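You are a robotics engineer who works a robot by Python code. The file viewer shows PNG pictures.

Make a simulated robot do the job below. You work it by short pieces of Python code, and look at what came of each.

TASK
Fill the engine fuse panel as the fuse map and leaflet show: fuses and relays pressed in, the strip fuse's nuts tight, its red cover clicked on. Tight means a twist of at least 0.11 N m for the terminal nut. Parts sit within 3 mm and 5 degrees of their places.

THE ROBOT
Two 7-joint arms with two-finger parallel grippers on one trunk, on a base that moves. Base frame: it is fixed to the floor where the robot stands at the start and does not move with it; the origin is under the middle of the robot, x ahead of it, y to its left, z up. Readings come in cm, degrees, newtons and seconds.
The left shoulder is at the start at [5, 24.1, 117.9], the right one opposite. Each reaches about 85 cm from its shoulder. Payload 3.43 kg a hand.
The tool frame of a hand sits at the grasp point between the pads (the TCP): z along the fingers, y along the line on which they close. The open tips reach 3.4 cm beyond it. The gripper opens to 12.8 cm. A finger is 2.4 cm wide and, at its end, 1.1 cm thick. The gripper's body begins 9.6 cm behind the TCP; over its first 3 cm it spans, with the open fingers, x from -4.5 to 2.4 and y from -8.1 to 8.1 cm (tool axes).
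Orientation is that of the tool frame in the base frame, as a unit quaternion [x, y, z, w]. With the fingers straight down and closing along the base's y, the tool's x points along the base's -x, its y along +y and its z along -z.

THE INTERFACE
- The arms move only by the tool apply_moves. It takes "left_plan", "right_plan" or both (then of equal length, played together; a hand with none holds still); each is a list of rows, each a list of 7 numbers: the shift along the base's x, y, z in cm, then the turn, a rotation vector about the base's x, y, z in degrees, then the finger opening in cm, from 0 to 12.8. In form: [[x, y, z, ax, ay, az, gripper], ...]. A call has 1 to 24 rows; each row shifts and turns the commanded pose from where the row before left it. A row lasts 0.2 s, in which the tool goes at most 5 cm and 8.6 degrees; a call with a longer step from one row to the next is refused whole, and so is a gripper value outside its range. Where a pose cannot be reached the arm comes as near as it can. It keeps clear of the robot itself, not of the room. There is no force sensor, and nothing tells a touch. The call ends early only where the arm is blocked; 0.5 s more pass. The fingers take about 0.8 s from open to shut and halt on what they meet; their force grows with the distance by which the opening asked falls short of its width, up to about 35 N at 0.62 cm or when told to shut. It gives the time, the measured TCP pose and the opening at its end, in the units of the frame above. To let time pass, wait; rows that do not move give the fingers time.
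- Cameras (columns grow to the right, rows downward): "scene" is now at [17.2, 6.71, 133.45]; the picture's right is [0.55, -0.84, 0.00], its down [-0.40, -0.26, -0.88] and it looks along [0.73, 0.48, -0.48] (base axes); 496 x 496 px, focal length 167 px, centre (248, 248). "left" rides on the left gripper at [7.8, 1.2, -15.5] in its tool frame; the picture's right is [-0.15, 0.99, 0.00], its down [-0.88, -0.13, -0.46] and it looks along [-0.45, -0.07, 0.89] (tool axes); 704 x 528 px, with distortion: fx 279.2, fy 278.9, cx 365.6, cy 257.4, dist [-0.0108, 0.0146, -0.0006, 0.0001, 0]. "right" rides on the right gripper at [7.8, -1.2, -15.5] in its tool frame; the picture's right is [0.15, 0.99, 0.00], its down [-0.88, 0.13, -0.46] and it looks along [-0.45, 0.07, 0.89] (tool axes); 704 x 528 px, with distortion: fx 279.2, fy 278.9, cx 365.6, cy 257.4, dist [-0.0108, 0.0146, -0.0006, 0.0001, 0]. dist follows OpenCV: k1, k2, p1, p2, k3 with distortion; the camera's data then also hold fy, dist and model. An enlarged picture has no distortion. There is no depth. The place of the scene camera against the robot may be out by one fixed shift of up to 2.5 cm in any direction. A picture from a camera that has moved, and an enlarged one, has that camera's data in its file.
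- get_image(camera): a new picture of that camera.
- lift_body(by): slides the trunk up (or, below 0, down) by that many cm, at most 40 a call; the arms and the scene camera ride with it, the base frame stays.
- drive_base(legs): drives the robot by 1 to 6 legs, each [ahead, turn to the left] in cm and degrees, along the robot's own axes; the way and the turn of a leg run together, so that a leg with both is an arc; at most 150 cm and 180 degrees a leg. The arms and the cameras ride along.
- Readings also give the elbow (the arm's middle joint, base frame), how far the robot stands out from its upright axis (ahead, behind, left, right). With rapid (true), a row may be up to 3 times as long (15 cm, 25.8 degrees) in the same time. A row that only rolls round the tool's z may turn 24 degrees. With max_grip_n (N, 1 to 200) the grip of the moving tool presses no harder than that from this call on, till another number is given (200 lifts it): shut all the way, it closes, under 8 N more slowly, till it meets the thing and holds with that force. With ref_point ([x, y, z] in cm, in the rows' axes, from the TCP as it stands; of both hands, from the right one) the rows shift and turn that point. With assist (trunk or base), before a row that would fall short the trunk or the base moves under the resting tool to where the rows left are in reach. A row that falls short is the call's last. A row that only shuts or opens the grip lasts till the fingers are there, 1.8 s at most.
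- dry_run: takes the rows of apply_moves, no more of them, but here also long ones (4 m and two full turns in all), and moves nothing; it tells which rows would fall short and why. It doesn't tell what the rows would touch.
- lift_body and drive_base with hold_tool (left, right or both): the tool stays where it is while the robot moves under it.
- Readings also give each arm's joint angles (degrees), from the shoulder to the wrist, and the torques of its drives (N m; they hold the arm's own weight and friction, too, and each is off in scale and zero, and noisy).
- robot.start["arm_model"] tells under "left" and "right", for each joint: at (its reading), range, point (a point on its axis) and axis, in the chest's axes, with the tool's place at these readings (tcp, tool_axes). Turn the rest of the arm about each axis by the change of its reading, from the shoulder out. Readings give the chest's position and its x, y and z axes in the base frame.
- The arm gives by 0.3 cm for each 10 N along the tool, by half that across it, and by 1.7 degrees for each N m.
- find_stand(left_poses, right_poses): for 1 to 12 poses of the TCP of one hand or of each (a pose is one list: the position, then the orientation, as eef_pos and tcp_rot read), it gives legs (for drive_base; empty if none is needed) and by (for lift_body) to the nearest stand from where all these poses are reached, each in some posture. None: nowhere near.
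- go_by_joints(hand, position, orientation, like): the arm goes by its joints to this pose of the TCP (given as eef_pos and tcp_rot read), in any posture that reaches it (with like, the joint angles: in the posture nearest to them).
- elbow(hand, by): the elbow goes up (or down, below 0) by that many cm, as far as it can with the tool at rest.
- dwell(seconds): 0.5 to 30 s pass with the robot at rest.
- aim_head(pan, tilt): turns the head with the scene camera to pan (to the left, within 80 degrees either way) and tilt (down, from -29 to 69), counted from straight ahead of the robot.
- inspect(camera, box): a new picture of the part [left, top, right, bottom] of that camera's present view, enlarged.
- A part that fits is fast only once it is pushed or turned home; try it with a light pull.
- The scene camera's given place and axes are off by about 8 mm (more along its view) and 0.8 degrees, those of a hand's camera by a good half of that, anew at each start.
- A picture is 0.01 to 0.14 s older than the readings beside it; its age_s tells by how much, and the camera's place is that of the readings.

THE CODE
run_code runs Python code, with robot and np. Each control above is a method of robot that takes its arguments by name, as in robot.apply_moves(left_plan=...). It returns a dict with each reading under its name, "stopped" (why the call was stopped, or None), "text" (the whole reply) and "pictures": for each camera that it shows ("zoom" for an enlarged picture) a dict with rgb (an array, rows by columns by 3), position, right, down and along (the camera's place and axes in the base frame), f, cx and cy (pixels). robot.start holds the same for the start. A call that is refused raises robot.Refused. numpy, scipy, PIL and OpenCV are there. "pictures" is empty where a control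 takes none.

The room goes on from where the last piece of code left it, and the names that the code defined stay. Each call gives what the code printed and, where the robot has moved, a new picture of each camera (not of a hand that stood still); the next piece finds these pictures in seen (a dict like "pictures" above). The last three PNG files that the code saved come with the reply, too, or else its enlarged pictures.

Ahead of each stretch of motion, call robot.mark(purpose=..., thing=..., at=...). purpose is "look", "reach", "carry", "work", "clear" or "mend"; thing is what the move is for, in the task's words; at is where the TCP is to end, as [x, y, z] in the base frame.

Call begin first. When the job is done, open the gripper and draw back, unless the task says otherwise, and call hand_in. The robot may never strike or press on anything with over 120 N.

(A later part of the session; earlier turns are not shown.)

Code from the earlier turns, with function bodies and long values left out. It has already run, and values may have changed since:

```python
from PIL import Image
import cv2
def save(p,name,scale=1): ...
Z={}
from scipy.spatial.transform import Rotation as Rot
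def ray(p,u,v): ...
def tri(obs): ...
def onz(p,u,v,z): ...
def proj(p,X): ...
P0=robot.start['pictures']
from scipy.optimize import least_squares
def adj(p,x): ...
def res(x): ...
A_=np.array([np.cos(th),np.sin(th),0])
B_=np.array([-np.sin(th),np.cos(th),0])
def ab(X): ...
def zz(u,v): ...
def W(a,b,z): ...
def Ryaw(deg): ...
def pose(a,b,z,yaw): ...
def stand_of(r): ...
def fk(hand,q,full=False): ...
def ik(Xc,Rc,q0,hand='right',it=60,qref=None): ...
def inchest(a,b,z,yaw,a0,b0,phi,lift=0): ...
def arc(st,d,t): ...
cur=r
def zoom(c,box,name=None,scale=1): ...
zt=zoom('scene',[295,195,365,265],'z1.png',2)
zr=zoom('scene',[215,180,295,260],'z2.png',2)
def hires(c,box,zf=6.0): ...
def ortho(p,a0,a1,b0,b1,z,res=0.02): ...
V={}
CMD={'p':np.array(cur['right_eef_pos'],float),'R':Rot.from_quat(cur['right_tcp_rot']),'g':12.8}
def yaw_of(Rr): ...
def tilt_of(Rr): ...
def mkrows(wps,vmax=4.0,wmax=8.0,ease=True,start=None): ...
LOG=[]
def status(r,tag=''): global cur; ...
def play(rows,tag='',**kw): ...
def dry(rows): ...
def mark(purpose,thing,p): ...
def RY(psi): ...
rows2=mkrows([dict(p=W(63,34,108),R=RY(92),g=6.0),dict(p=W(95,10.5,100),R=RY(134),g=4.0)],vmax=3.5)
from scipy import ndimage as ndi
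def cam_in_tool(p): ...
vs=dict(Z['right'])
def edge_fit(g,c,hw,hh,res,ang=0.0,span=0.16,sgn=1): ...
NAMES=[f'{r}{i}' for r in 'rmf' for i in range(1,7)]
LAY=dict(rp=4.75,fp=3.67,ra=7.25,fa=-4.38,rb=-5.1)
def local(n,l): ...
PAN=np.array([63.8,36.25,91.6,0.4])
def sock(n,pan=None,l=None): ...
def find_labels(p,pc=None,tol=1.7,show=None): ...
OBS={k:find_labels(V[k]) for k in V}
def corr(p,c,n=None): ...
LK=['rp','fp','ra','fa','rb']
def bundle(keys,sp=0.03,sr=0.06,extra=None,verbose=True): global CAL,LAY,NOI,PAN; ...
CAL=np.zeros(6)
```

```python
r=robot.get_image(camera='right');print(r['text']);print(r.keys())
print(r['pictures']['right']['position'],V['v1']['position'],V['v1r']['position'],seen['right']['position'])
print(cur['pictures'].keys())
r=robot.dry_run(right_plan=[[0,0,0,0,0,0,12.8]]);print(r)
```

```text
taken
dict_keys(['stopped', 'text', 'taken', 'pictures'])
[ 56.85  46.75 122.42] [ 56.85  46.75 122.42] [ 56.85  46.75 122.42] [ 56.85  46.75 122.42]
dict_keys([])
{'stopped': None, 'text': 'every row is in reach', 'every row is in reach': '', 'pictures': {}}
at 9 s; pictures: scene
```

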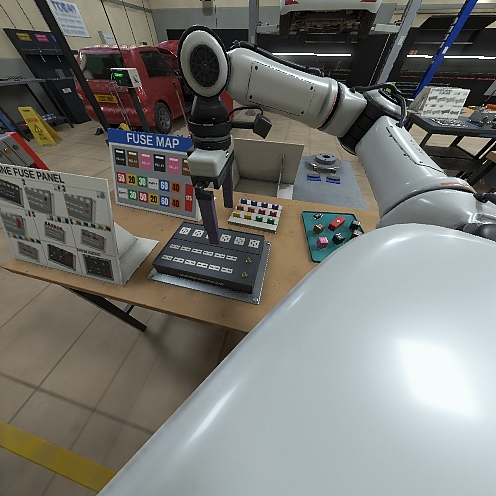

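```python
old=cur
r=robot.dwell(seconds=0.5);status(r,'rest')
print(old['right_eef_pos'],r['right_eef_pos'],old['chest position'],r['chest position'],old['robot x, y, heading'],r['robot x, y, heading'],old['chest axes'],r['chest axes'])
p=robot.get_image(camera='right')['pictures']['right'];print(p['position'],p['along'],V['v1']['along'])
p['tcp']=np.array(r['right_eef_pos']);p['rot']=np.array(r['right_tcp_rot']);print(cam_in_tool(p))
```

```text
rest t=9.1 abz=[ 65.417  37.946 106.9  ] yaw=95.16 tilt=[-0.074  0.088] w=12.79 err=[-0.083 -0.054 -0.1  ] rerr=[0.088 0.074 0.163] stop=None
    q [104.1, 52.2, -83.8, 109.9, 104.3, -103.0, 22.9] tau [11.35, -1.65, 4.76, -1.51, -0.01, -0.07, 0.04] elbow [ 77.509  11.241 123.14 ] chest z 118.01
[53.22, 53.6, 106.99] [53.18, 53.77, 106.9] [19.35, 20.85, 118.01] [19.36, 20.85, 118.01] [19.22, 20.63, 73.4] [19.22, 20.64, 73.4] [[0.2844, 0.9587, 0.0], [-0.9587, 0.2844, -0.0002], [-0.0002, 0.0, 1.0]] [[0.2844, 0.9587, 0.0], [-0.9587, 0.2844, -0.0001], [-0.0001, 0.0, 1.0]]
[ 56.84  46.67 122.45] [-0.219  0.399 -0.89 ] [-0.224  0.4   -0.889]
(array([  7.904,  -0.943, -15.564]), array([[ 0.146, -0.882, -0.449],
       [ 0.989,  0.13 ,  0.066],
       [ 0.   , -0.454,  0.891]]))
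at 9 s; pictures: scene
```

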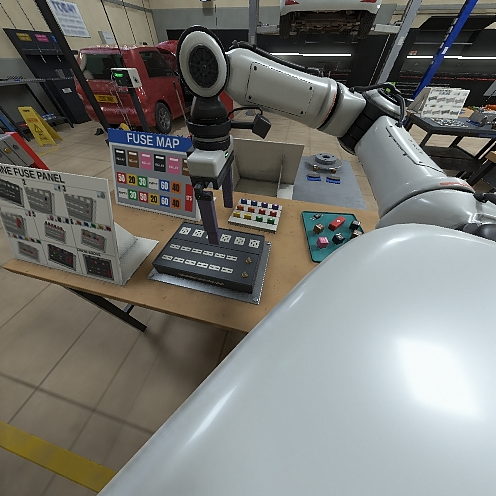

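```python
pl=robot.get_image(camera='left')['pictures']['left'];pl['tcp']=np.array(r['left_eef_pos']);pl['rot']=np.array(r['left_tcp_rot']);print(cam_in_tool(pl)[0])
p0=dict(P0['left']);p0['tcp']=np.array(robot.start['left_eef_pos']);p0['rot']=np.array(robot.start['left_tcp_rot']);print(cam_in_tool(p0)[0])
print(r['text'])
def model_tcp(r,hand='right'):
    X,Rt=fk(hand,r[hand+'_joint angles']);C=np.array(r['chest axes']).T
    return np.array(r['chest position'])+C@X,Rot.from_matrix(C@Rt)
for rr in(robot.start,old,r):
    X,Rm=model_tcp(rr);print(X-np.array(rr['right_eef_pos']))
for i in range(3):
    p=robot.get_image(camera='right')['pictures']['right'];print(p['position'],p['along'],p['right'],p['age_s'])
```

```text
[  7.96    1.343 -15.37 ]
[  7.802   1.124 -15.46 ]
clock: 9.1
left_eef_pos: [-18.04, 67.26, 117.94]
left_tcp_rot: [-0.598, 0.801, 0.0, 0.0]
left_width: 12.81
left_joint angles: [8.2, 121.4, 5.9, 93.5, 122.7, -101.4, 6.3]
left_joint torques: [4.48, 10.59, 6.05, -2.95, -0.04, -0.04, 0.0]
left_elbow: [-27.56, 39.24, 134.42]
right_eef_pos: [53.18, 53.77, 106.9]
right_tcp_rot: [0.821, -0.571, -0.001, 0.0]
right_width: 12.79
right_joint angles: [104.1, 52.2, -83.8, 109.9, 104.3, -103.0, 22.9]
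right_joint torques: [11.35, -1.65, 4.76, -1.51, -0.01, -0.07, 0.04]
right_elbow: [71.85, 31.17, 123.14]
trunk travel left (down, up): [-35.0, 5.1]
robot x, y, heading: [19.22, 20.64, 73.4]
stands out: [47.1, 28.0, 57.1, 53.7]
chest position: [19.36, 20.85, 118.01]
chest axes: [[0.2844, 0.9587, 0.0], [-0.9587, 0.2844, -0.0001], [-0.0001, 0.0, 1.0]]
head pan, tilt: [-44.9, 49.9]
[ 0.006 -0.073 -0.018]
[ 0.106  0.077 -0.124]
[0.11  0.03  0.049]
[ 56.84  46.67 122.45] [-0.219  0.399 -0.89 ] [-0.877 -0.481  0.001] 0.109
[ 56.84  46.67 122.45] [-0.219  0.399 -0.89 ] [-0.877 -0.481  0.001] 0.109
[ 56.84  46.67 122.45] [-0.219  0.399 -0.89 ] [-0.877 -0.481  0.001] 0.109
at 9 s; pictures: none, as the robot has not moved
```

```python
V['v2']=hires('right',[200,40,520,340],5.0)
def find_labels(p,pc=None,tol=1.7,show=None,z=None):
    pc=pc or corr(p,CAL);res=0.02;a0,a1,b0,b1=55,77,26,61;z=z or PAN[2]
    O=ortho(pc,a0,a1,b0,b1,z,res);g=O.astype(np.float32).min(2)
    out={};gv=g[g>5]
    for thr in (0.5,0.35,0.65):
      m=ndi.binary_fill_holes(g>np.percentile(gv,35)*(1-thr)+np.percentile(gv,96)*thr)
      m=ndi.binary_opening(m,iterations=3);lab,n=ndi.label(m)
      for i,sl in enumerate(ndi.find_objects(lab)):
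        mm=lab[sl]==i+1;ar=mm.sum()*res*res;h,w=mm.shape[0]*res,mm.shape[1]*res
        kind='r' if(2.9<h<3.5 and 2.9<w<3.5 and ar>8.6) else 'f' if(1.2<h<1.65 and 2.9<w<3.5 and ar>3.7) else None
        if not kind: continue
        cy,cx=ndi.center_of_mass(mm);c=np.array([cx+sl[1].start,cy+sl[0].start]);hw,hh=1.6,(1.6 if kind=='r' else 0.7)
        for _ in range(2): c,hw,hh,qq=edge_fit(g,c,hw,hh,res)
        X=W(a1-c[1]*res,b1-c[0]*res,z)
        nm=min([k for k in NAMES if (k[0]=='r')==(kind=='r')],key=lambda k:np.linalg.norm(sock(k)-X))
        if nm not in out and np.linalg.norm(sock(nm)-X)<tol and qq<0.02 and abs(hw-1.6)<0.08 and abs(hh-(1.6 if kind=='r' else .7))<0.06: out[nm]=proj(pc,X)[0]
    if show: Image.fromarray(O).save(show)
    return out
for k in V:
    if k!='v1r': OBS[k]=find_labels(V[k]);print(k,len(OBS[k]))
def pnp(p,obs,pr=(3,3)):
    X=np.array([sock(m) for m in obs]);U=np.array(list(obs.values()))
    o=least_squares(lambda n:np.r_[((proj(corr(p,CAL,n),X)-U)/(0.0003*p['f'])).ravel(),n[:3]/pr[0],n[3:]/pr[1]],np.zeros(6))
    return o.x,np.sqrt(np.mean(o.fun**2))*0.0003*p['f'],corr(p,CAL,o.x)
for k in('vs','v0','v1','v2'):
    if len(OBS[k])>3:
        n,e,q=pnp(V[k],OBS[k]);print(k,n,e,q['position'],q['along'],V[k]['position'],V[k]['along'])
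F={}
F[12.79]=hires('right',[225,195,525,300],6.0);save(F[12.79],'z0.png')
```

```text
v0 12
v1 18
vs 15
v2 18
vs [-0.153  0.213 -0.197 -0.051  0.152  0.015] 0.02516875475731638 [ 28.317   5.861 132.609] [ 0.446  0.051 -0.894] [ 28.82   5.8  132.78] [ 0.452  0.065 -0.89 ]
v0 [-0.021  0.039 -0.102 -0.093 -0.091  0.028] 0.020497703837288037 [ 21.915  49.682 132.683] [ 0.077  0.442 -0.894] [ 21.91  50.04 132.77] [ 0.064  0.451 -0.89 ]
v1 [ 0.005 -0.006  0.005  0.056  0.015 -0.046] 0.03568223433721081 [ 57.144  46.417 122.418] [-0.21   0.402 -0.891] [ 56.85  46.75 122.42] [-0.224  0.4   -0.889]
v2 [-0.129  0.175 -0.022  0.099 -0.086  0.026] 0.03770391589018739 [ 56.982  46.51  122.423] [-0.204  0.401 -0.893] [ 56.84  46.67 122.45] [-0.219  0.399 -0.89 ]
at 9 s; pictures: z0.png
```

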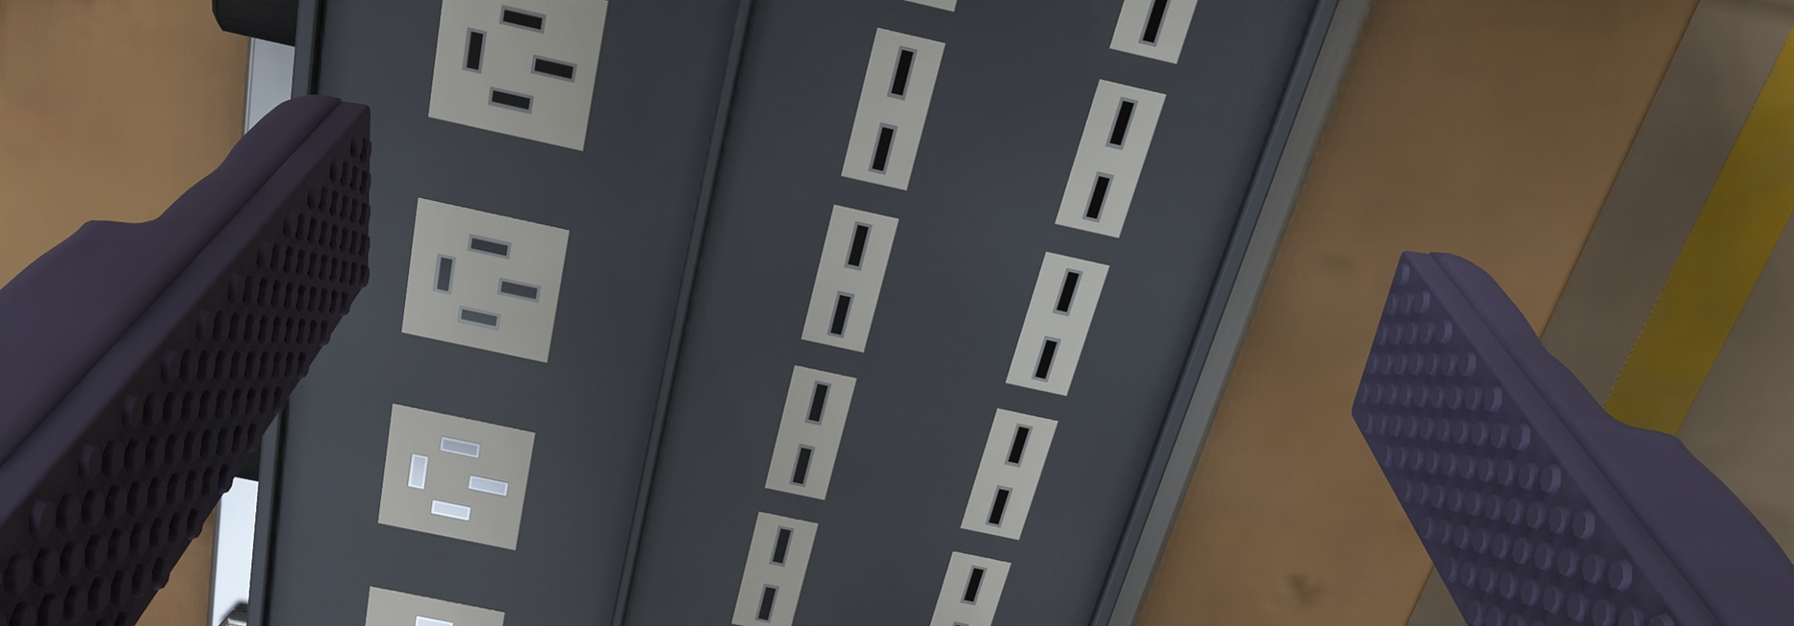

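```python
Ms=[cam_in_tool(V[k])[1] for k in('vs','v0','v1','v2')]
MR=Rot.from_matrix(np.array(Ms)).mean().as_matrix();MT=np.array([7.8,-1.2,-15.5]);print(MR)
def fuse_pose(p,use_reading=True):
    if 'rep' not in p: p['rep']=(p['position'].copy(),np.stack([p['right'],p['down'],p['along']],1),p['tcp'].copy(),p['rot'].copy())
    pos,C,tcp,rot=p['rep']
    R1=Rot.from_matrix(C@MR.T);Rr=Rot.from_quat([R1.as_quat(),rot/np.linalg.norm(rot)]).mean([1,1 if use_reading else 0])
    t1=pos-Rr.apply(MT);w=0.8 if use_reading else 0
    p['tcp']=w*tcp+(1-w)*t1;p['rot']=Rr.as_quat();p['position']=p['tcp']+Rr.apply(MT)
    p['right'],p['down'],p['along']=(Rr.as_matrix()@MR).T
    return p
for k in V: fuse_pose(V[k])
def toolcam(p,c=None):
    c=CAL if c is None else c;q=dict(p);q['position']=MT+c[:3]
    q['right'],q['down'],q['along']=(Rot.from_rotvec(np.radians(c[3:6])).as_matrix()@MR).T
    return q
def crop(p,u,v,h=40,s=8):
    im=cv2.resize(p['rgb'][int(v)-h:int(v)+h,int(u)-h:int(u)+h],None,fx=s,fy=s,interpolation=cv2.INTER_CUBIC)
    im=np.clip((im/255.)**0.6*255,0,255).astype(np.uint8)
    c=(int((u-int(u)+h+.5)*s),int((v-int(v)+h+.5)*s));cv2.circle(im,c,3,(0,255,0),-1);return im
FT=[(370,106),(368,282),(1403,252),(1352,413)]
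Image.fromarray(np.vstack([np.hstack([crop(F[12.79],*FT[i]) for i in ii]) for ii in((0,2),(1,3))])).save('z0.png')
bundle(['vs','v0','v1','v2'],sp=0.06,sr=0.08)
for u,v in FT: print(onz(toolcam(F[12.79]),u,v,3.4),onz(toolcam(F[12.79],np.zeros(6)),u,v,3.4))
```

```text
[[ 0.146 -0.881 -0.45 ]
 [ 0.989  0.131  0.066]
 [ 0.001 -0.455  0.89 ]]
chi2 7.420694376086791 n 156
CAL [ 0.408 -0.227 -0.003  0.796  0.31   0.354] +- [0.078 0.071 0.4   0.058 0.058 0.117]
PAN [64.551 36.011 89.919  0.167] +- [0.076 0.076 0.406 0.116]
{'rp': 4.996, 'fp': 3.847, 'ra': 7.596, 'fa': -4.598, 'rb': -5.447} [0.009 0.007 0.015 0.01  0.012]
   vs 15 [-0.002  0.004 -0.019 -0.008  0.02   0.038]
   v0 12 [-0.004 -0.013  0.017 -0.015 -0.027 -0.004]
   v1 18 [ 0.017  0.019 -0.02   0.007  0.02  -0.047]
   v2 18 [-0.011 -0.009  0.021  0.007  0.007  0.005]
[ 1.438 -6.362  3.4  ] [ 0.91  -5.822  3.4  ]
[-0.856 -6.355  3.4  ] [-1.386 -5.804  3.4  ]
[1.408 6.221 3.4  ] [0.894 6.812 3.4  ]
[-0.848  6.223  3.4  ] [-1.385  6.834  3.4  ]
at 9 s; pictures: z0.png
```

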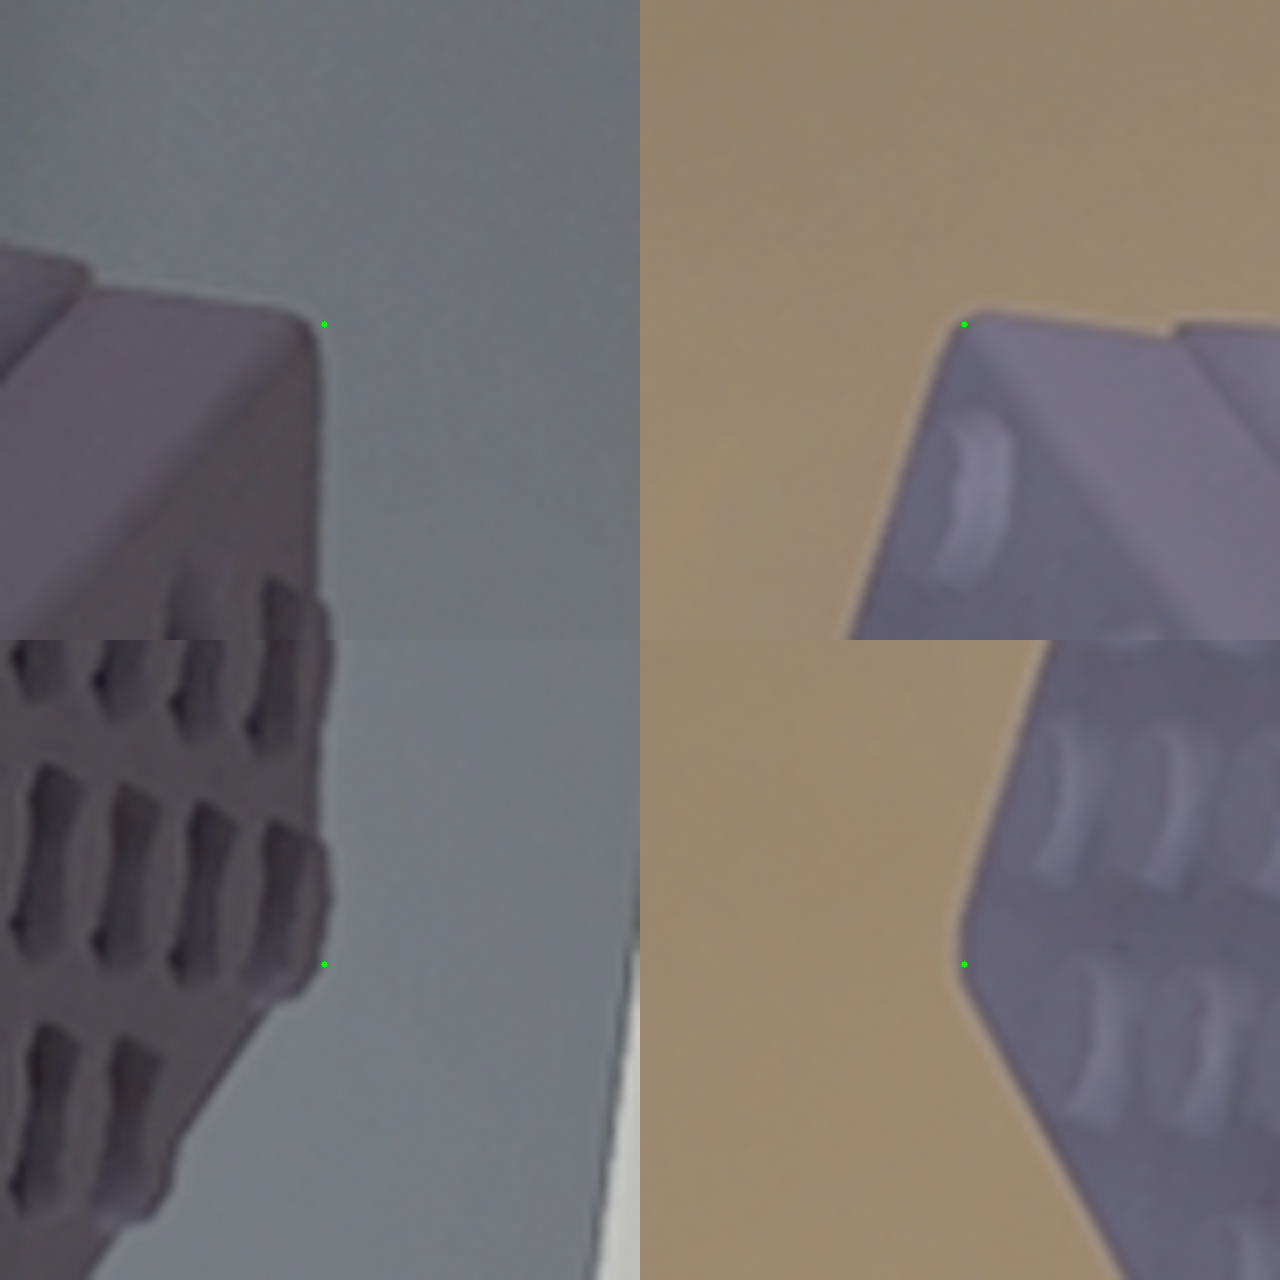

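```python
FOBS=[(12.79,[(369.3,104.5,1,-1),(369.3,283,-1,-1),(1402.8,250,1,1),(1350.8,412,-1,1)])]
DEL=0.03
def finger_res(c):
    out=[]
    for w,ps in FOBS:
        tc=toolcam(F[w],c)
        for u,v,sx_,sy in ps: out+=list((onz(tc,u,v,3.4)[:2]-[1.19*sx_,sy*(w/2+DEL)])/0.025)
    return np.array(out)
LAY=dict(rp=5.0,fp=3.85,ra=7.6,fa=-4.6,rb=-5.45)
bundle(['vs','v0','v1','v2'],sp=0.06,sr=0.08,extra=finger_res);print(finger_res(CAL)*0.025)
C_={k:corr(V[k],CAL,NOI[k]) for k in NOI};C_['v1r']=corr(V['v1r'],CAL,NOI['v1'])
for k,(a,b) in {'blue1':((174,824),(255,600)),'blue2':((84,734),(227,421)),'yel1':((338,753),(610,696)),'grn2':((56,446),(596,122)),'red1':((71,599),(401,281)),'or1':((255,791),(436,649))}.items():
    X,e=tri([(C_['v0'],*a),(C_['v1r'],*b)]);print(k,ab(X),e)
for k,(a,b,c) in {'studF':((622,211),(1209,520),(551/2,510/2)),'studB':((506,278),(972,457),(513/2,665/2))}.items():
    X,e=tri([(C_['v0'],*a),(C_['v1'],*b),(C_['vs'],*c)]);print(k,ab(X),e)
X,e=tri([(C_['v0'],742,32),(C_['v1'],1387,350),(C_['vs'],143,142)]);print('bolt',ab(X),e)
# scene camera from the panel
zs=hires('scene',[150,215,275,300],6.0)
zs0=dict(zs);o=least_squares(lambda x:np.r_[((proj(adj(zr,x),np.array([sock('r6'),sock('r5'),sock('r4'),W(*ab(tri([(C_['v0'],174,824),(C_['v1r'],255,600)])[0])),tri([(C_['v0'],56,446),(C_['v1r'],596,122)])[0]]))-np.array([(485,785),(304,751),(129,719),(358,238),(696,483)])/2)/0.5).ravel(),x[:3]/1.5,x[3:]/0.8],np.zeros(6));print(o.x,o.fun);SX=o.x
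for k,(u,v) in {'h1':(252,328),'h2':(372,275)}.items(): print(k,ab(onz(adj(zt,SX),u/2,v/2,85.3)))
```

```text
chi2 15.650056201306873 n 164
CAL [ 0.3   -0.194 -0.459  0.795  0.325  0.303] +- [0.028 0.028 0.036 0.057 0.057 0.072]
PAN [64.535 36.097 90.392  0.228] +- [0.041 0.042 0.071 0.076]
{'rp': 4.994, 'fp': 3.845, 'ra': 7.592, 'fa': -4.595, 'rb': -5.445} [0.008 0.006 0.012 0.008 0.01 ]
   vs 15 [-0.044  0.038 -0.021 -0.002  0.036  0.074]
   v0 12 [-0.014 -0.049  0.014 -0.038 -0.022 -0.01 ]
   v1 18 [ 0.043  0.019 -0.018  0.019  0.012 -0.04 ]
   v2 18 [ 0.016 -0.009  0.024  0.02  -0.001  0.012]
[-0.005 -0.025 -0.003  0.01  -0.016  0.009  0.04   0.004]
blue1 [98.591 41.171 88.808] [0.01, 0.01]
blue2 [98.301 36.322 88.848] [0.02, 0.02]
yel1 [88.546 41.569 88.809] [0.03, 0.03]
grn2 [87.941 27.19  88.842] [0.01, 0.01]
red1 [93.134 31.782 88.847] [0.02, 0.02]
or1 [93.606 41.417 88.791] [0.03, 0.03]
studF [59.577 30.645 91.912] [0.02, 0.02, 0.02]
studB [64.675 30.647 91.947] [0.02, 0.04, 0.03]
bolt [55.258 26.297 85.984] [0.07, 0.04, 0.05]
[-2.235  0.179  2.064 -0.185 -0.815  0.44 ] [-0.526 -0.387  0.386  0.398 -0.07   0.037 -0.247 -0.075  0.455  0.018 -1.49   0.119  1.376 -0.231 -1.019  0.55 ]
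h1 [97.384 10.072 85.3  ]
h2 [101.004   6.401  85.3  ]
at 9 s; pictures: 223_zoom.png, 224_zoom.png, 225_zoom.png
```

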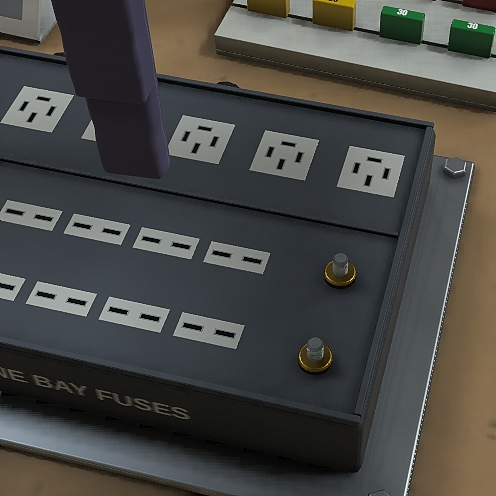

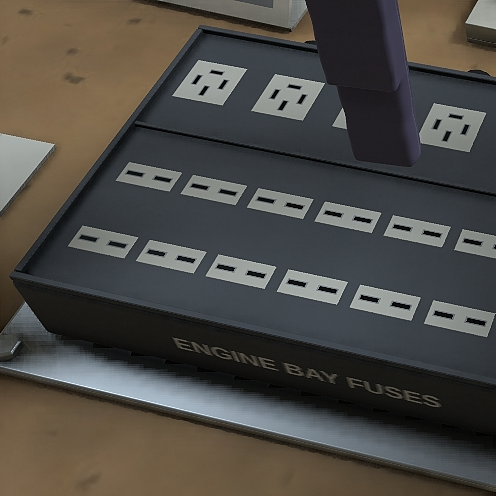

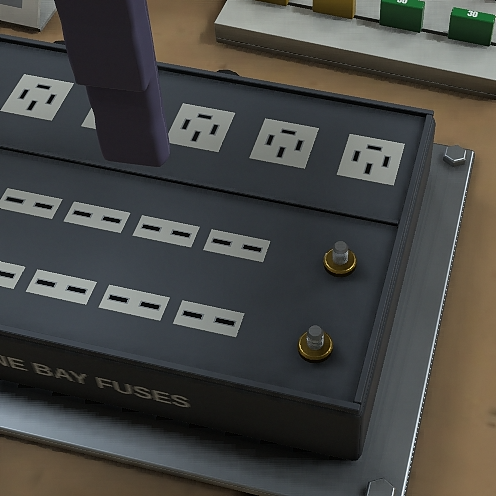

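```python
def settle(n=3): return [[0,0,0,0,0,0,float(CMD['g'])]]*n
def go(wps,tag='',rest=3,check=True,**kw):
    rows=mkrows(wps);rows+= [[0,0,0,0,0,0,rows[-1][6]]]*rest
    if check:
        t=robot.dry_run(right_plan=rows[:24])['text']
        if 'every row' not in t: print(t);raise RuntimeError('dry')
    return play(rows,tag,**kw)
def shot(box,zf=5.0,name=None):
    p=fuse_pose(hires('right',box,zf))
    if name: save(p,name)
    return p
go([dict(p=W(92,14,100),R=RY(128),g=5.0,v=3.8),dict(p=W(99.0,8.3,95),R=RY(135),g=5.0,v=2.5)],'hover strip')
V['t0']=shot([200,40,500,330],5.0,'z0.png')
```

```text
hover strip t=12.7 abz=[99.021  8.112 94.92 ] yaw=134.89 tilt=[0. 0.] w=5.0 err=[ 0.021 -0.188 -0.08 ] rerr=[ 0.     0.    -0.107] stop=None
    q [85.3, 91.6, -83.7, 71.5, 89.6, -91.6, -96.9] tau [5.75, 2.0, 5.24, -0.18, -0.08, -0.04, 0.05] elbow [ 74.311  -8.729 117.8  ] chest z 117.65
at 13 s; pictures: scene, right, z0.png
```

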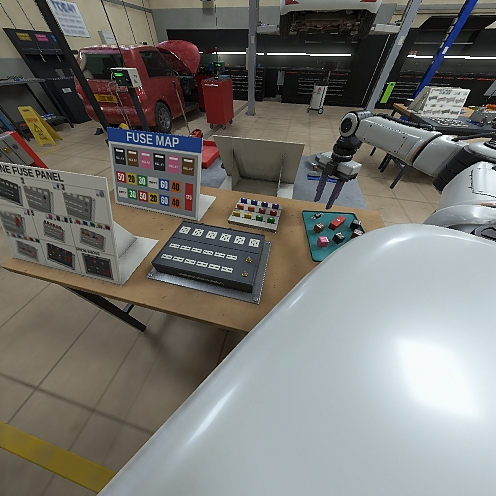

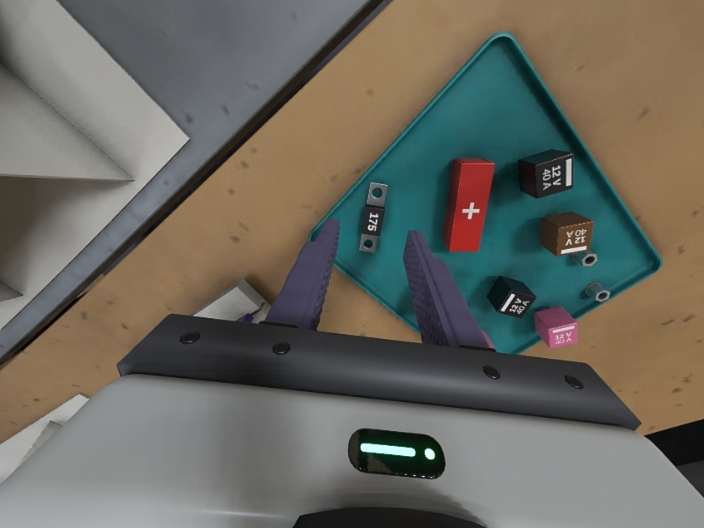

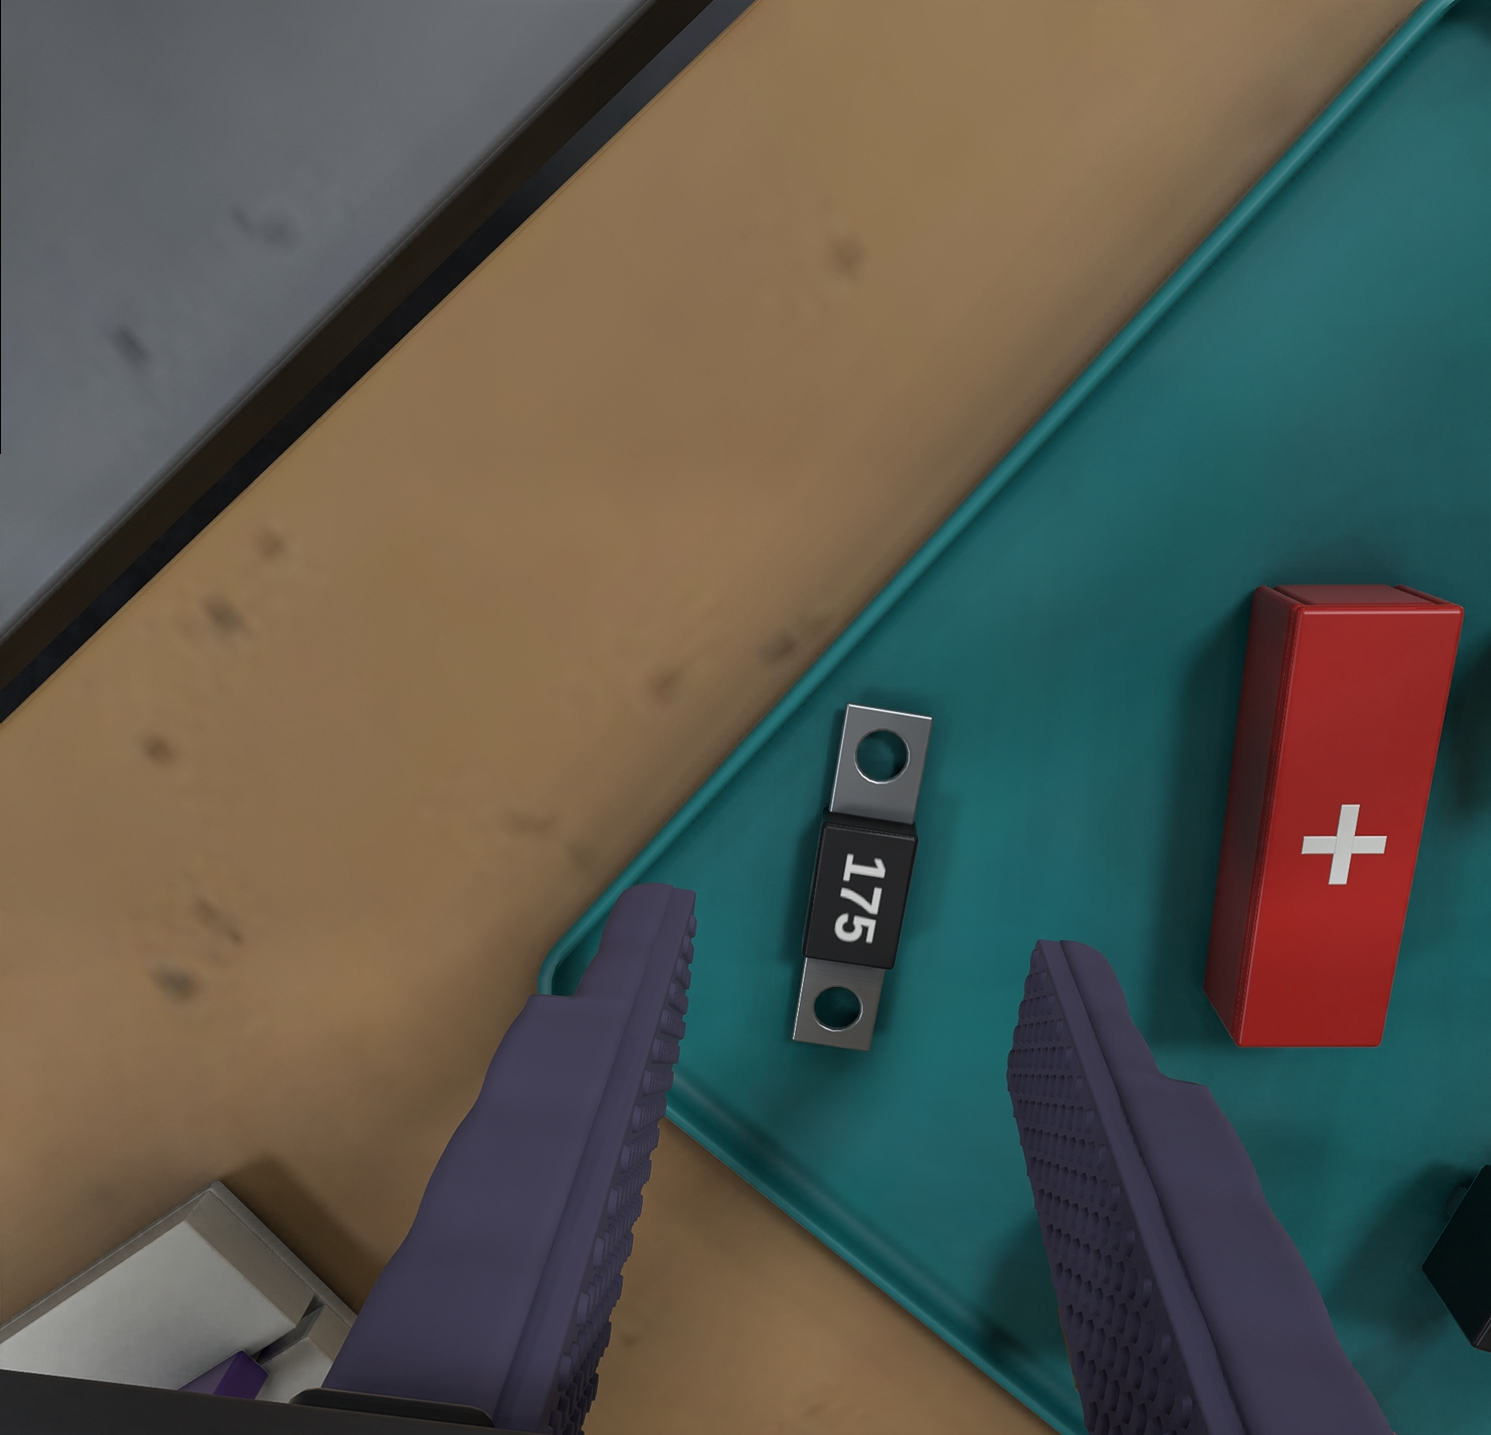

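```python
def circ_fit(p,c,r0,z,span=0.12,sgn=0,chan=None,angs=None):
    """circle on plane z (world), centre guess c; returns centre, radius, rms"""
    img=p['rgb'].astype(np.float32);c=np.array([c[0],c[1],z]);r=r0
    for it in range(3):
        an=np.radians(np.arange(0,360,6) if angs is None else angs);u=np.linspace(-span,span,61)
        D=np.stack([np.cos(an),np.sin(an),0*an],1)
        G=c+D[:,None,:]*(r+u)[None,:,None];uv=proj(p,G.reshape(-1,3)).reshape(len(an),len(u),2)
        I=np.stack([ndi.map_coordinates(img[...,k],[uv[...,1],uv[...,0]],order=1) for k in range(3)],-1)
        g=ndi.gaussian_filter1d(I,2,axis=1,order=1)
        g=np.linalg.norm(g,axis=2) if sgn==0 else sgn*(g.sum(2) if chan is None else g@np.array(chan))
        e=r+u[g.argmax(1)];Pp=c+D*e[:,None]
        o=least_squares(lambda x:np.hypot(Pp[:,0]-x[0],Pp[:,1]-x[1])-x[2],[c[0],c[1],r],loss='soft_l1',f_scale=0.01)
        c=np.array([o.x[0],o.x[1],z]);r=o.x[2];span=max(span*0.7,0.06)
    return c,r,np.median(np.abs(o.fun))
t0=corr(V['t0'],CAL)
for z in (85.6,85.9,86.2):
    h1=circ_fit(t0,onz(t0,882,756,z),0.43,z,sgn=1,chan=[1,0,0]);h2=circ_fit(t0,onz(t0,838,1008,z),0.43,z,sgn=1,chan=[1,0,0])
    print(z,ab(h1[0]),h1[1:],ab(h2[0]),h2[1:],np.linalg.norm(h1[0]-h2[0]))
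for z in (86.2,86.5,86.8):
    Q=np.array([ab(onz(t0,u,v,z)) for u,v in((825,825),(918,835),(893,969),(804,959))]);print(z,Q.mean(0),np.linalg.norm(Q-np.roll(Q,1,0),axis=1))
V['t0b']=shot([430,130,630,360],5.0,'z1.png')
F[5.0]=shot([300,200,450,300],6.0,'z2.png')
sp_=shot([345,170,405,262],6.0);Image.fromarray(cv2.resize(np.clip((sp_['rgb']/255.)**0.6*255,0,255).astype(np.uint8),None,fx=1.5,fy=1.5,interpolation=cv2.INTER_CUBIC)).save('z0.png')
```

```text
85.6 [100.348   6.473  85.6  ] (np.float64(0.47935848618517385), np.float64(0.007075334864866362)) [96.773 10.15  85.6  ] (np.float64(0.4730187781669861), np.float64(0.0043879396479010735)) 5.128544819518665
85.9 [100.412   6.437  85.9  ] (np.float64(0.47370528089859437), np.float64(0.007000946969681537)) [96.879 10.07  85.9  ] (np.float64(0.46739933322381966), np.float64(0.004305963508949545)) 5.06783626378313
86.2 [100.476   6.4    86.2  ] (np.float64(0.46793892447851565), np.float64(0.006726570409207211)) [96.986  9.99  86.2  ] (np.float64(0.4618305647090429), np.float64(0.005000572514575391)) 5.0067033888842465
86.2 [98.537  8.299 86.2  ] [2.674 1.722 2.69  1.726]
86.5 [98.625  8.239 86.5  ] [2.642 1.701 2.657 1.705]
86.8 [98.712  8.18  86.8  ] [2.609 1.68  2.624 1.684]
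at 13 s; pictures: z1.png, z2.png, z0.png
```

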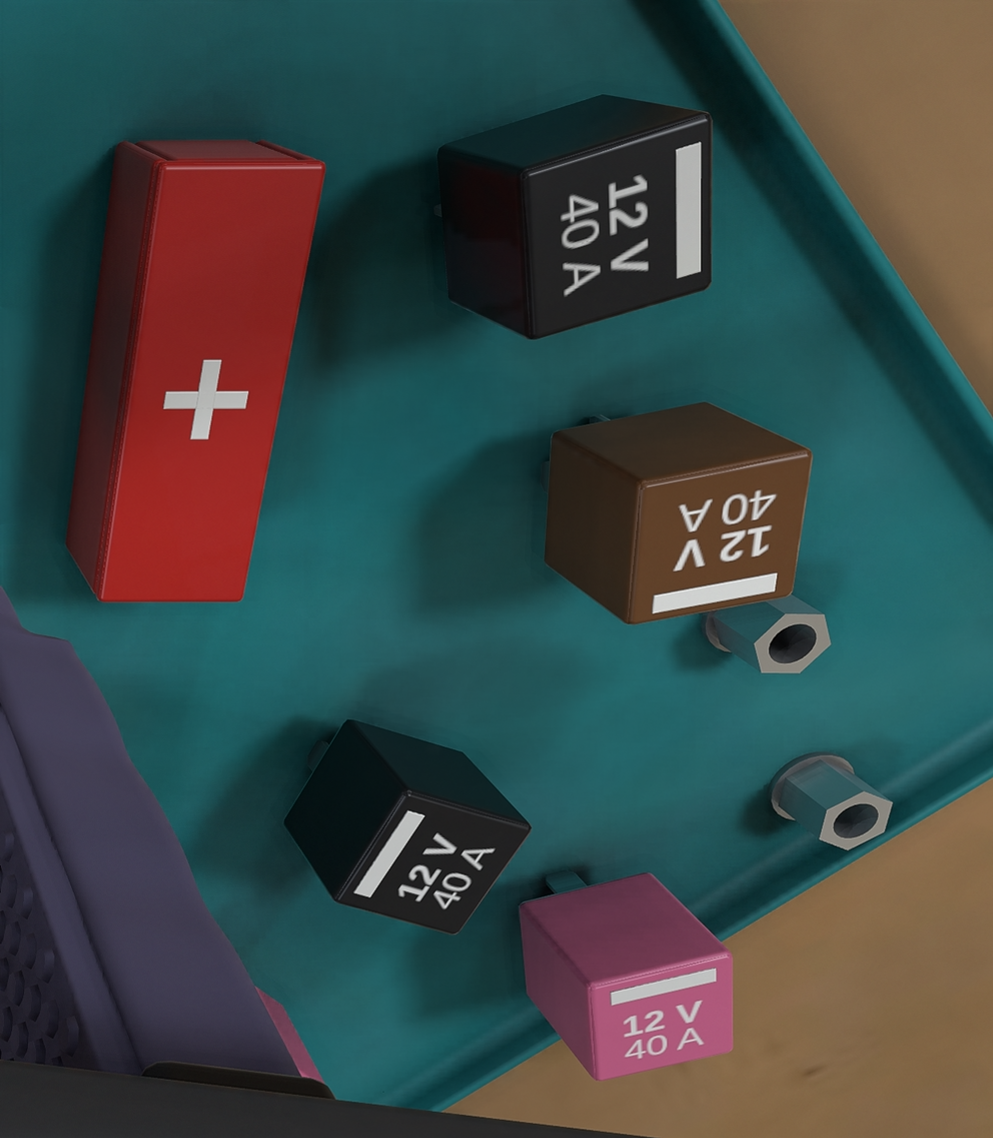

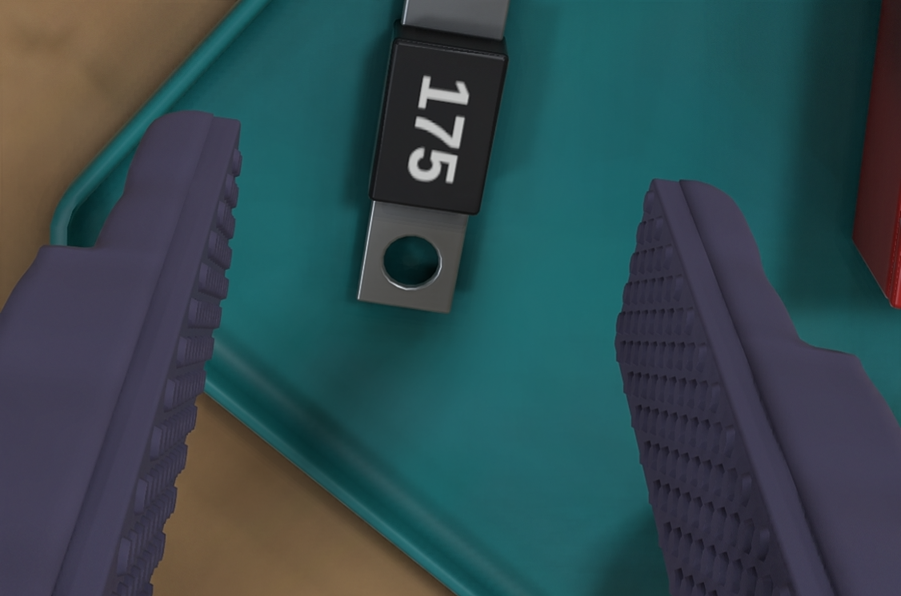

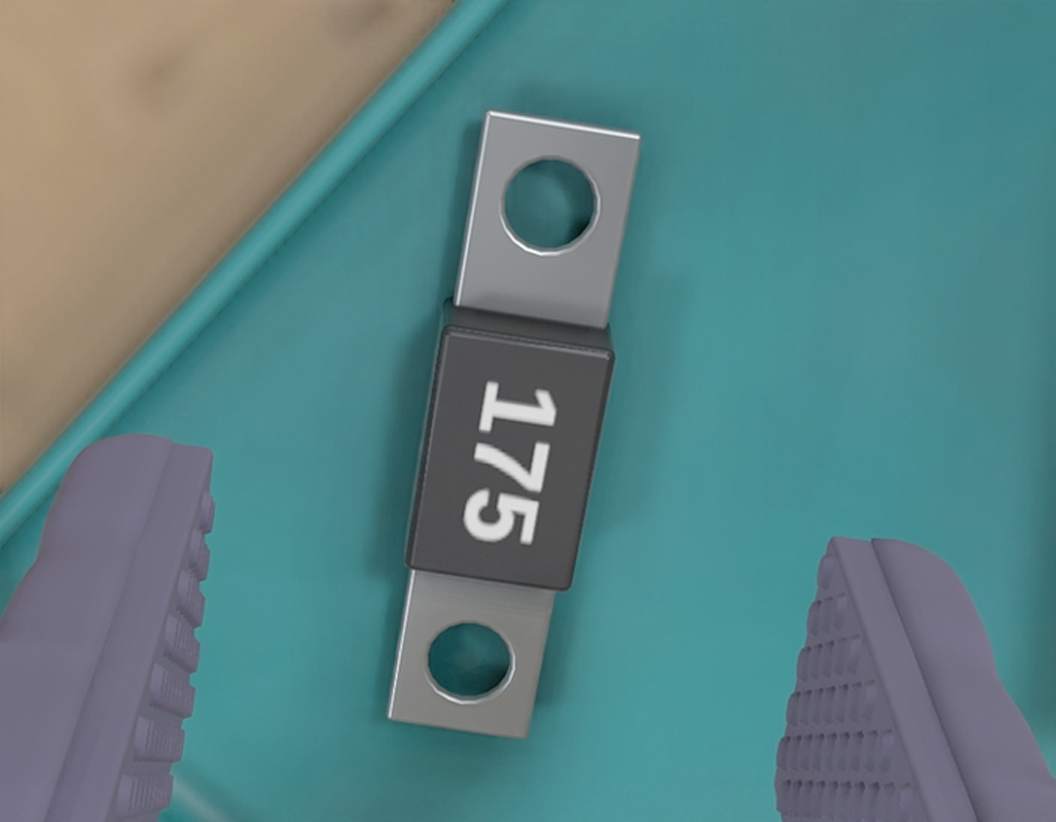

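```python
def rel(view,target,psi=None):
    """command pose that brings the TCP from where it was in this view to target"""
    p=CMD['p']+(np.array(target)-view['tcp'])
    if psi is None: return dict(p=p)
    return dict(p=p,dyaw=float((psi-yaw_of(Rot.from_quat(view['rot']))+180)%360-180))
print(ab(V['t0']['tcp']),yaw_of(Rot.from_quat(V['t0']['rot'])))
w=rel(V['t0'],W(98.60,8.27,89.15),134.2)
go([dict(p=w['p']+[0,0,1.5],dyaw=w['dyaw'],g=2.9,v=2.2),dict(p=w['p'],v=0.8)],'at strip')
V['t1']=shot([300,165,450,320],6.0,'z0.png')
```

```text
[98.993  8.127 94.935] 134.98115456923665
at strip t=14.2 abz=[98.54   8.325 89.15 ] yaw=134.06 tilt=[-0.058 -0.099] w=2.9 err=[-0.067 -0.118 -0.065] rerr=[-0.099  0.058 -0.16 ] stop=None
    q [78.9, 91.2, -88.6, 72.0, 93.2, -81.0, -95.2] tau [6.05, 3.24, 4.95, -0.91, -0.1, -0.08, -0.01] elbow [ 74.313  -8.491 117.39 ] chest z 117.65
at 14 s; pictures: scene, right, z0.png
```

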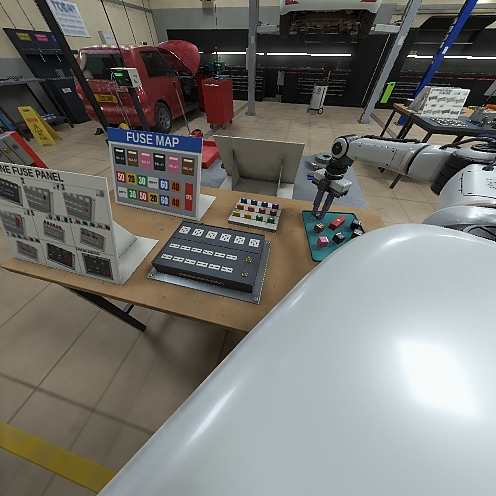

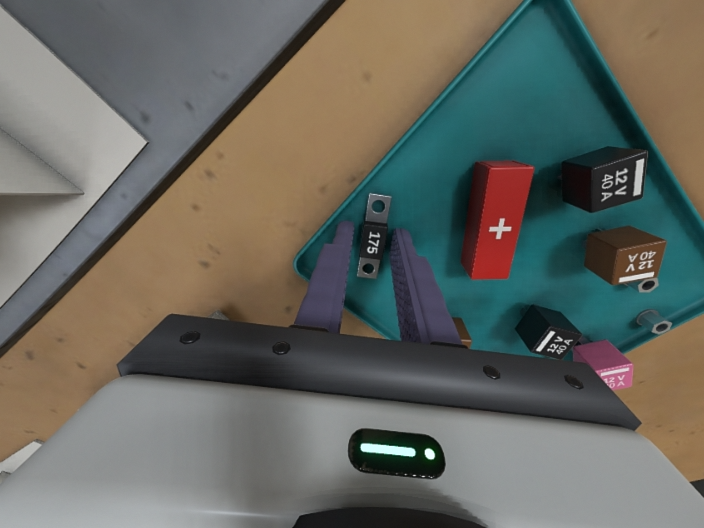

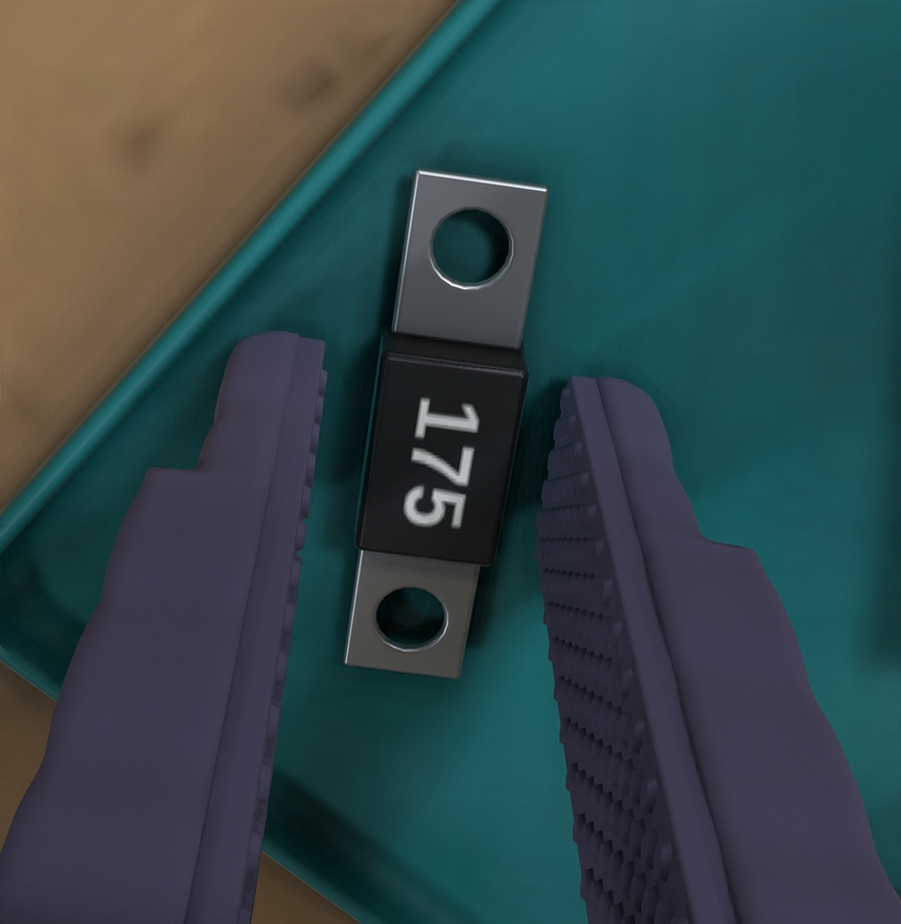

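```python
def strip_in_tool(p,guess=((471,248),(412,618))):
    tc=toolcam(p);z=3.4
    g=[onz(tc,*guess[0],z),onz(tc,*guess[1],z)]
    for it in range(3):
        h=[circ_fit(tc,x,0.47,z,sgn=0) for x in g];d=np.linalg.norm(h[0][0]-h[1][0])
        s=5.1/d;g=[tc['position']+(x[0]-tc['position'])*s for x in h];z=g[0][2]
    print('holes in tool',g[0],g[1],'r',h[0][1:],h[1][1:]);return g
g=strip_in_tool(V['t1'])
F[2.9]=V['t1'];tc=toolcam(V['t1']);print(onz(tc,325.5,340,3.4),onz(tc,570,376,3.4))
tc=toolcam(F[5.0]);print(onz(tc,241,120,3.4),onz(tc,652,179,3.4))
V['t1b']=shot([450,130,700,400],4.0)
assert abs(g[0][2]-3.4)<0.25
play([[0,0,0,0,0,0,0.0]],'close',max_grip_n=20)
mark('carry','strip fuse',W(62.13,30.65,94.3))
go([dict(p=CMD['p']+[0,0,5],v=2.0),dict(p=W(82,19,100),dyaw=20,v=4),dict(p=W(64,30,99),dyaw=24,v=4),dict(p=W(62.13,30.75,97.0),dyaw=2.0,v=1.5)],'over studs')
V['s0']=shot([200,40,520,340],5.0,'z0.png');V['s0z']=shot([300,165,450,320],6.0,'z1.png')
```

```text
holes in tool [2.561 0.039 3.44 ] [-2.539  0.078  3.44 ] r (np.float64(0.4800761413951719), np.float64(0.018385313337409254)) (np.float64(0.47072306395197494), np.float64(0.008461810610935733))
[ 1.181 -1.526  3.4  ] [1.158 1.524 3.4  ]
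[ 1.177 -2.567  3.4  ] [1.158 2.556 3.4  ]
close t=16.1 abz=[98.54   8.325 89.17 ] yaw=134.06 tilt=[0. 0.] w=1.71 err=[-0.067 -0.118 -0.045] rerr=[ 0.    0.   -0.16] stop=None
    q [78.9, 91.2, -88.6, 72.0, 93.2, -81.0, -95.2] tau [5.63, 3.06, 4.95, -0.66, -0.03, -0.08, -0.01] elbow [ 74.313  -8.491 117.39 ] chest z 117.65
over studs t=20.2 abz=[62.125 30.747 96.89 ] yaw=179.86 tilt=[ 0.212 -0.144] w=1.71 err=[-0.005 -0.003 -0.11 ] rerr=[-0.144 -0.212 -0.358] stop=None
    q [88.5, 63.9, -81.3, 132.0, 94.2, -96.0, -53.4] tau [8.58, 0.6, 4.55, -0.85, -0.08, -0.12, -0.03] elbow [ 78.293   5.432 117.34 ] chest z 117.38
at 20 s; pictures: scene, right, z0.png, z1.png
```

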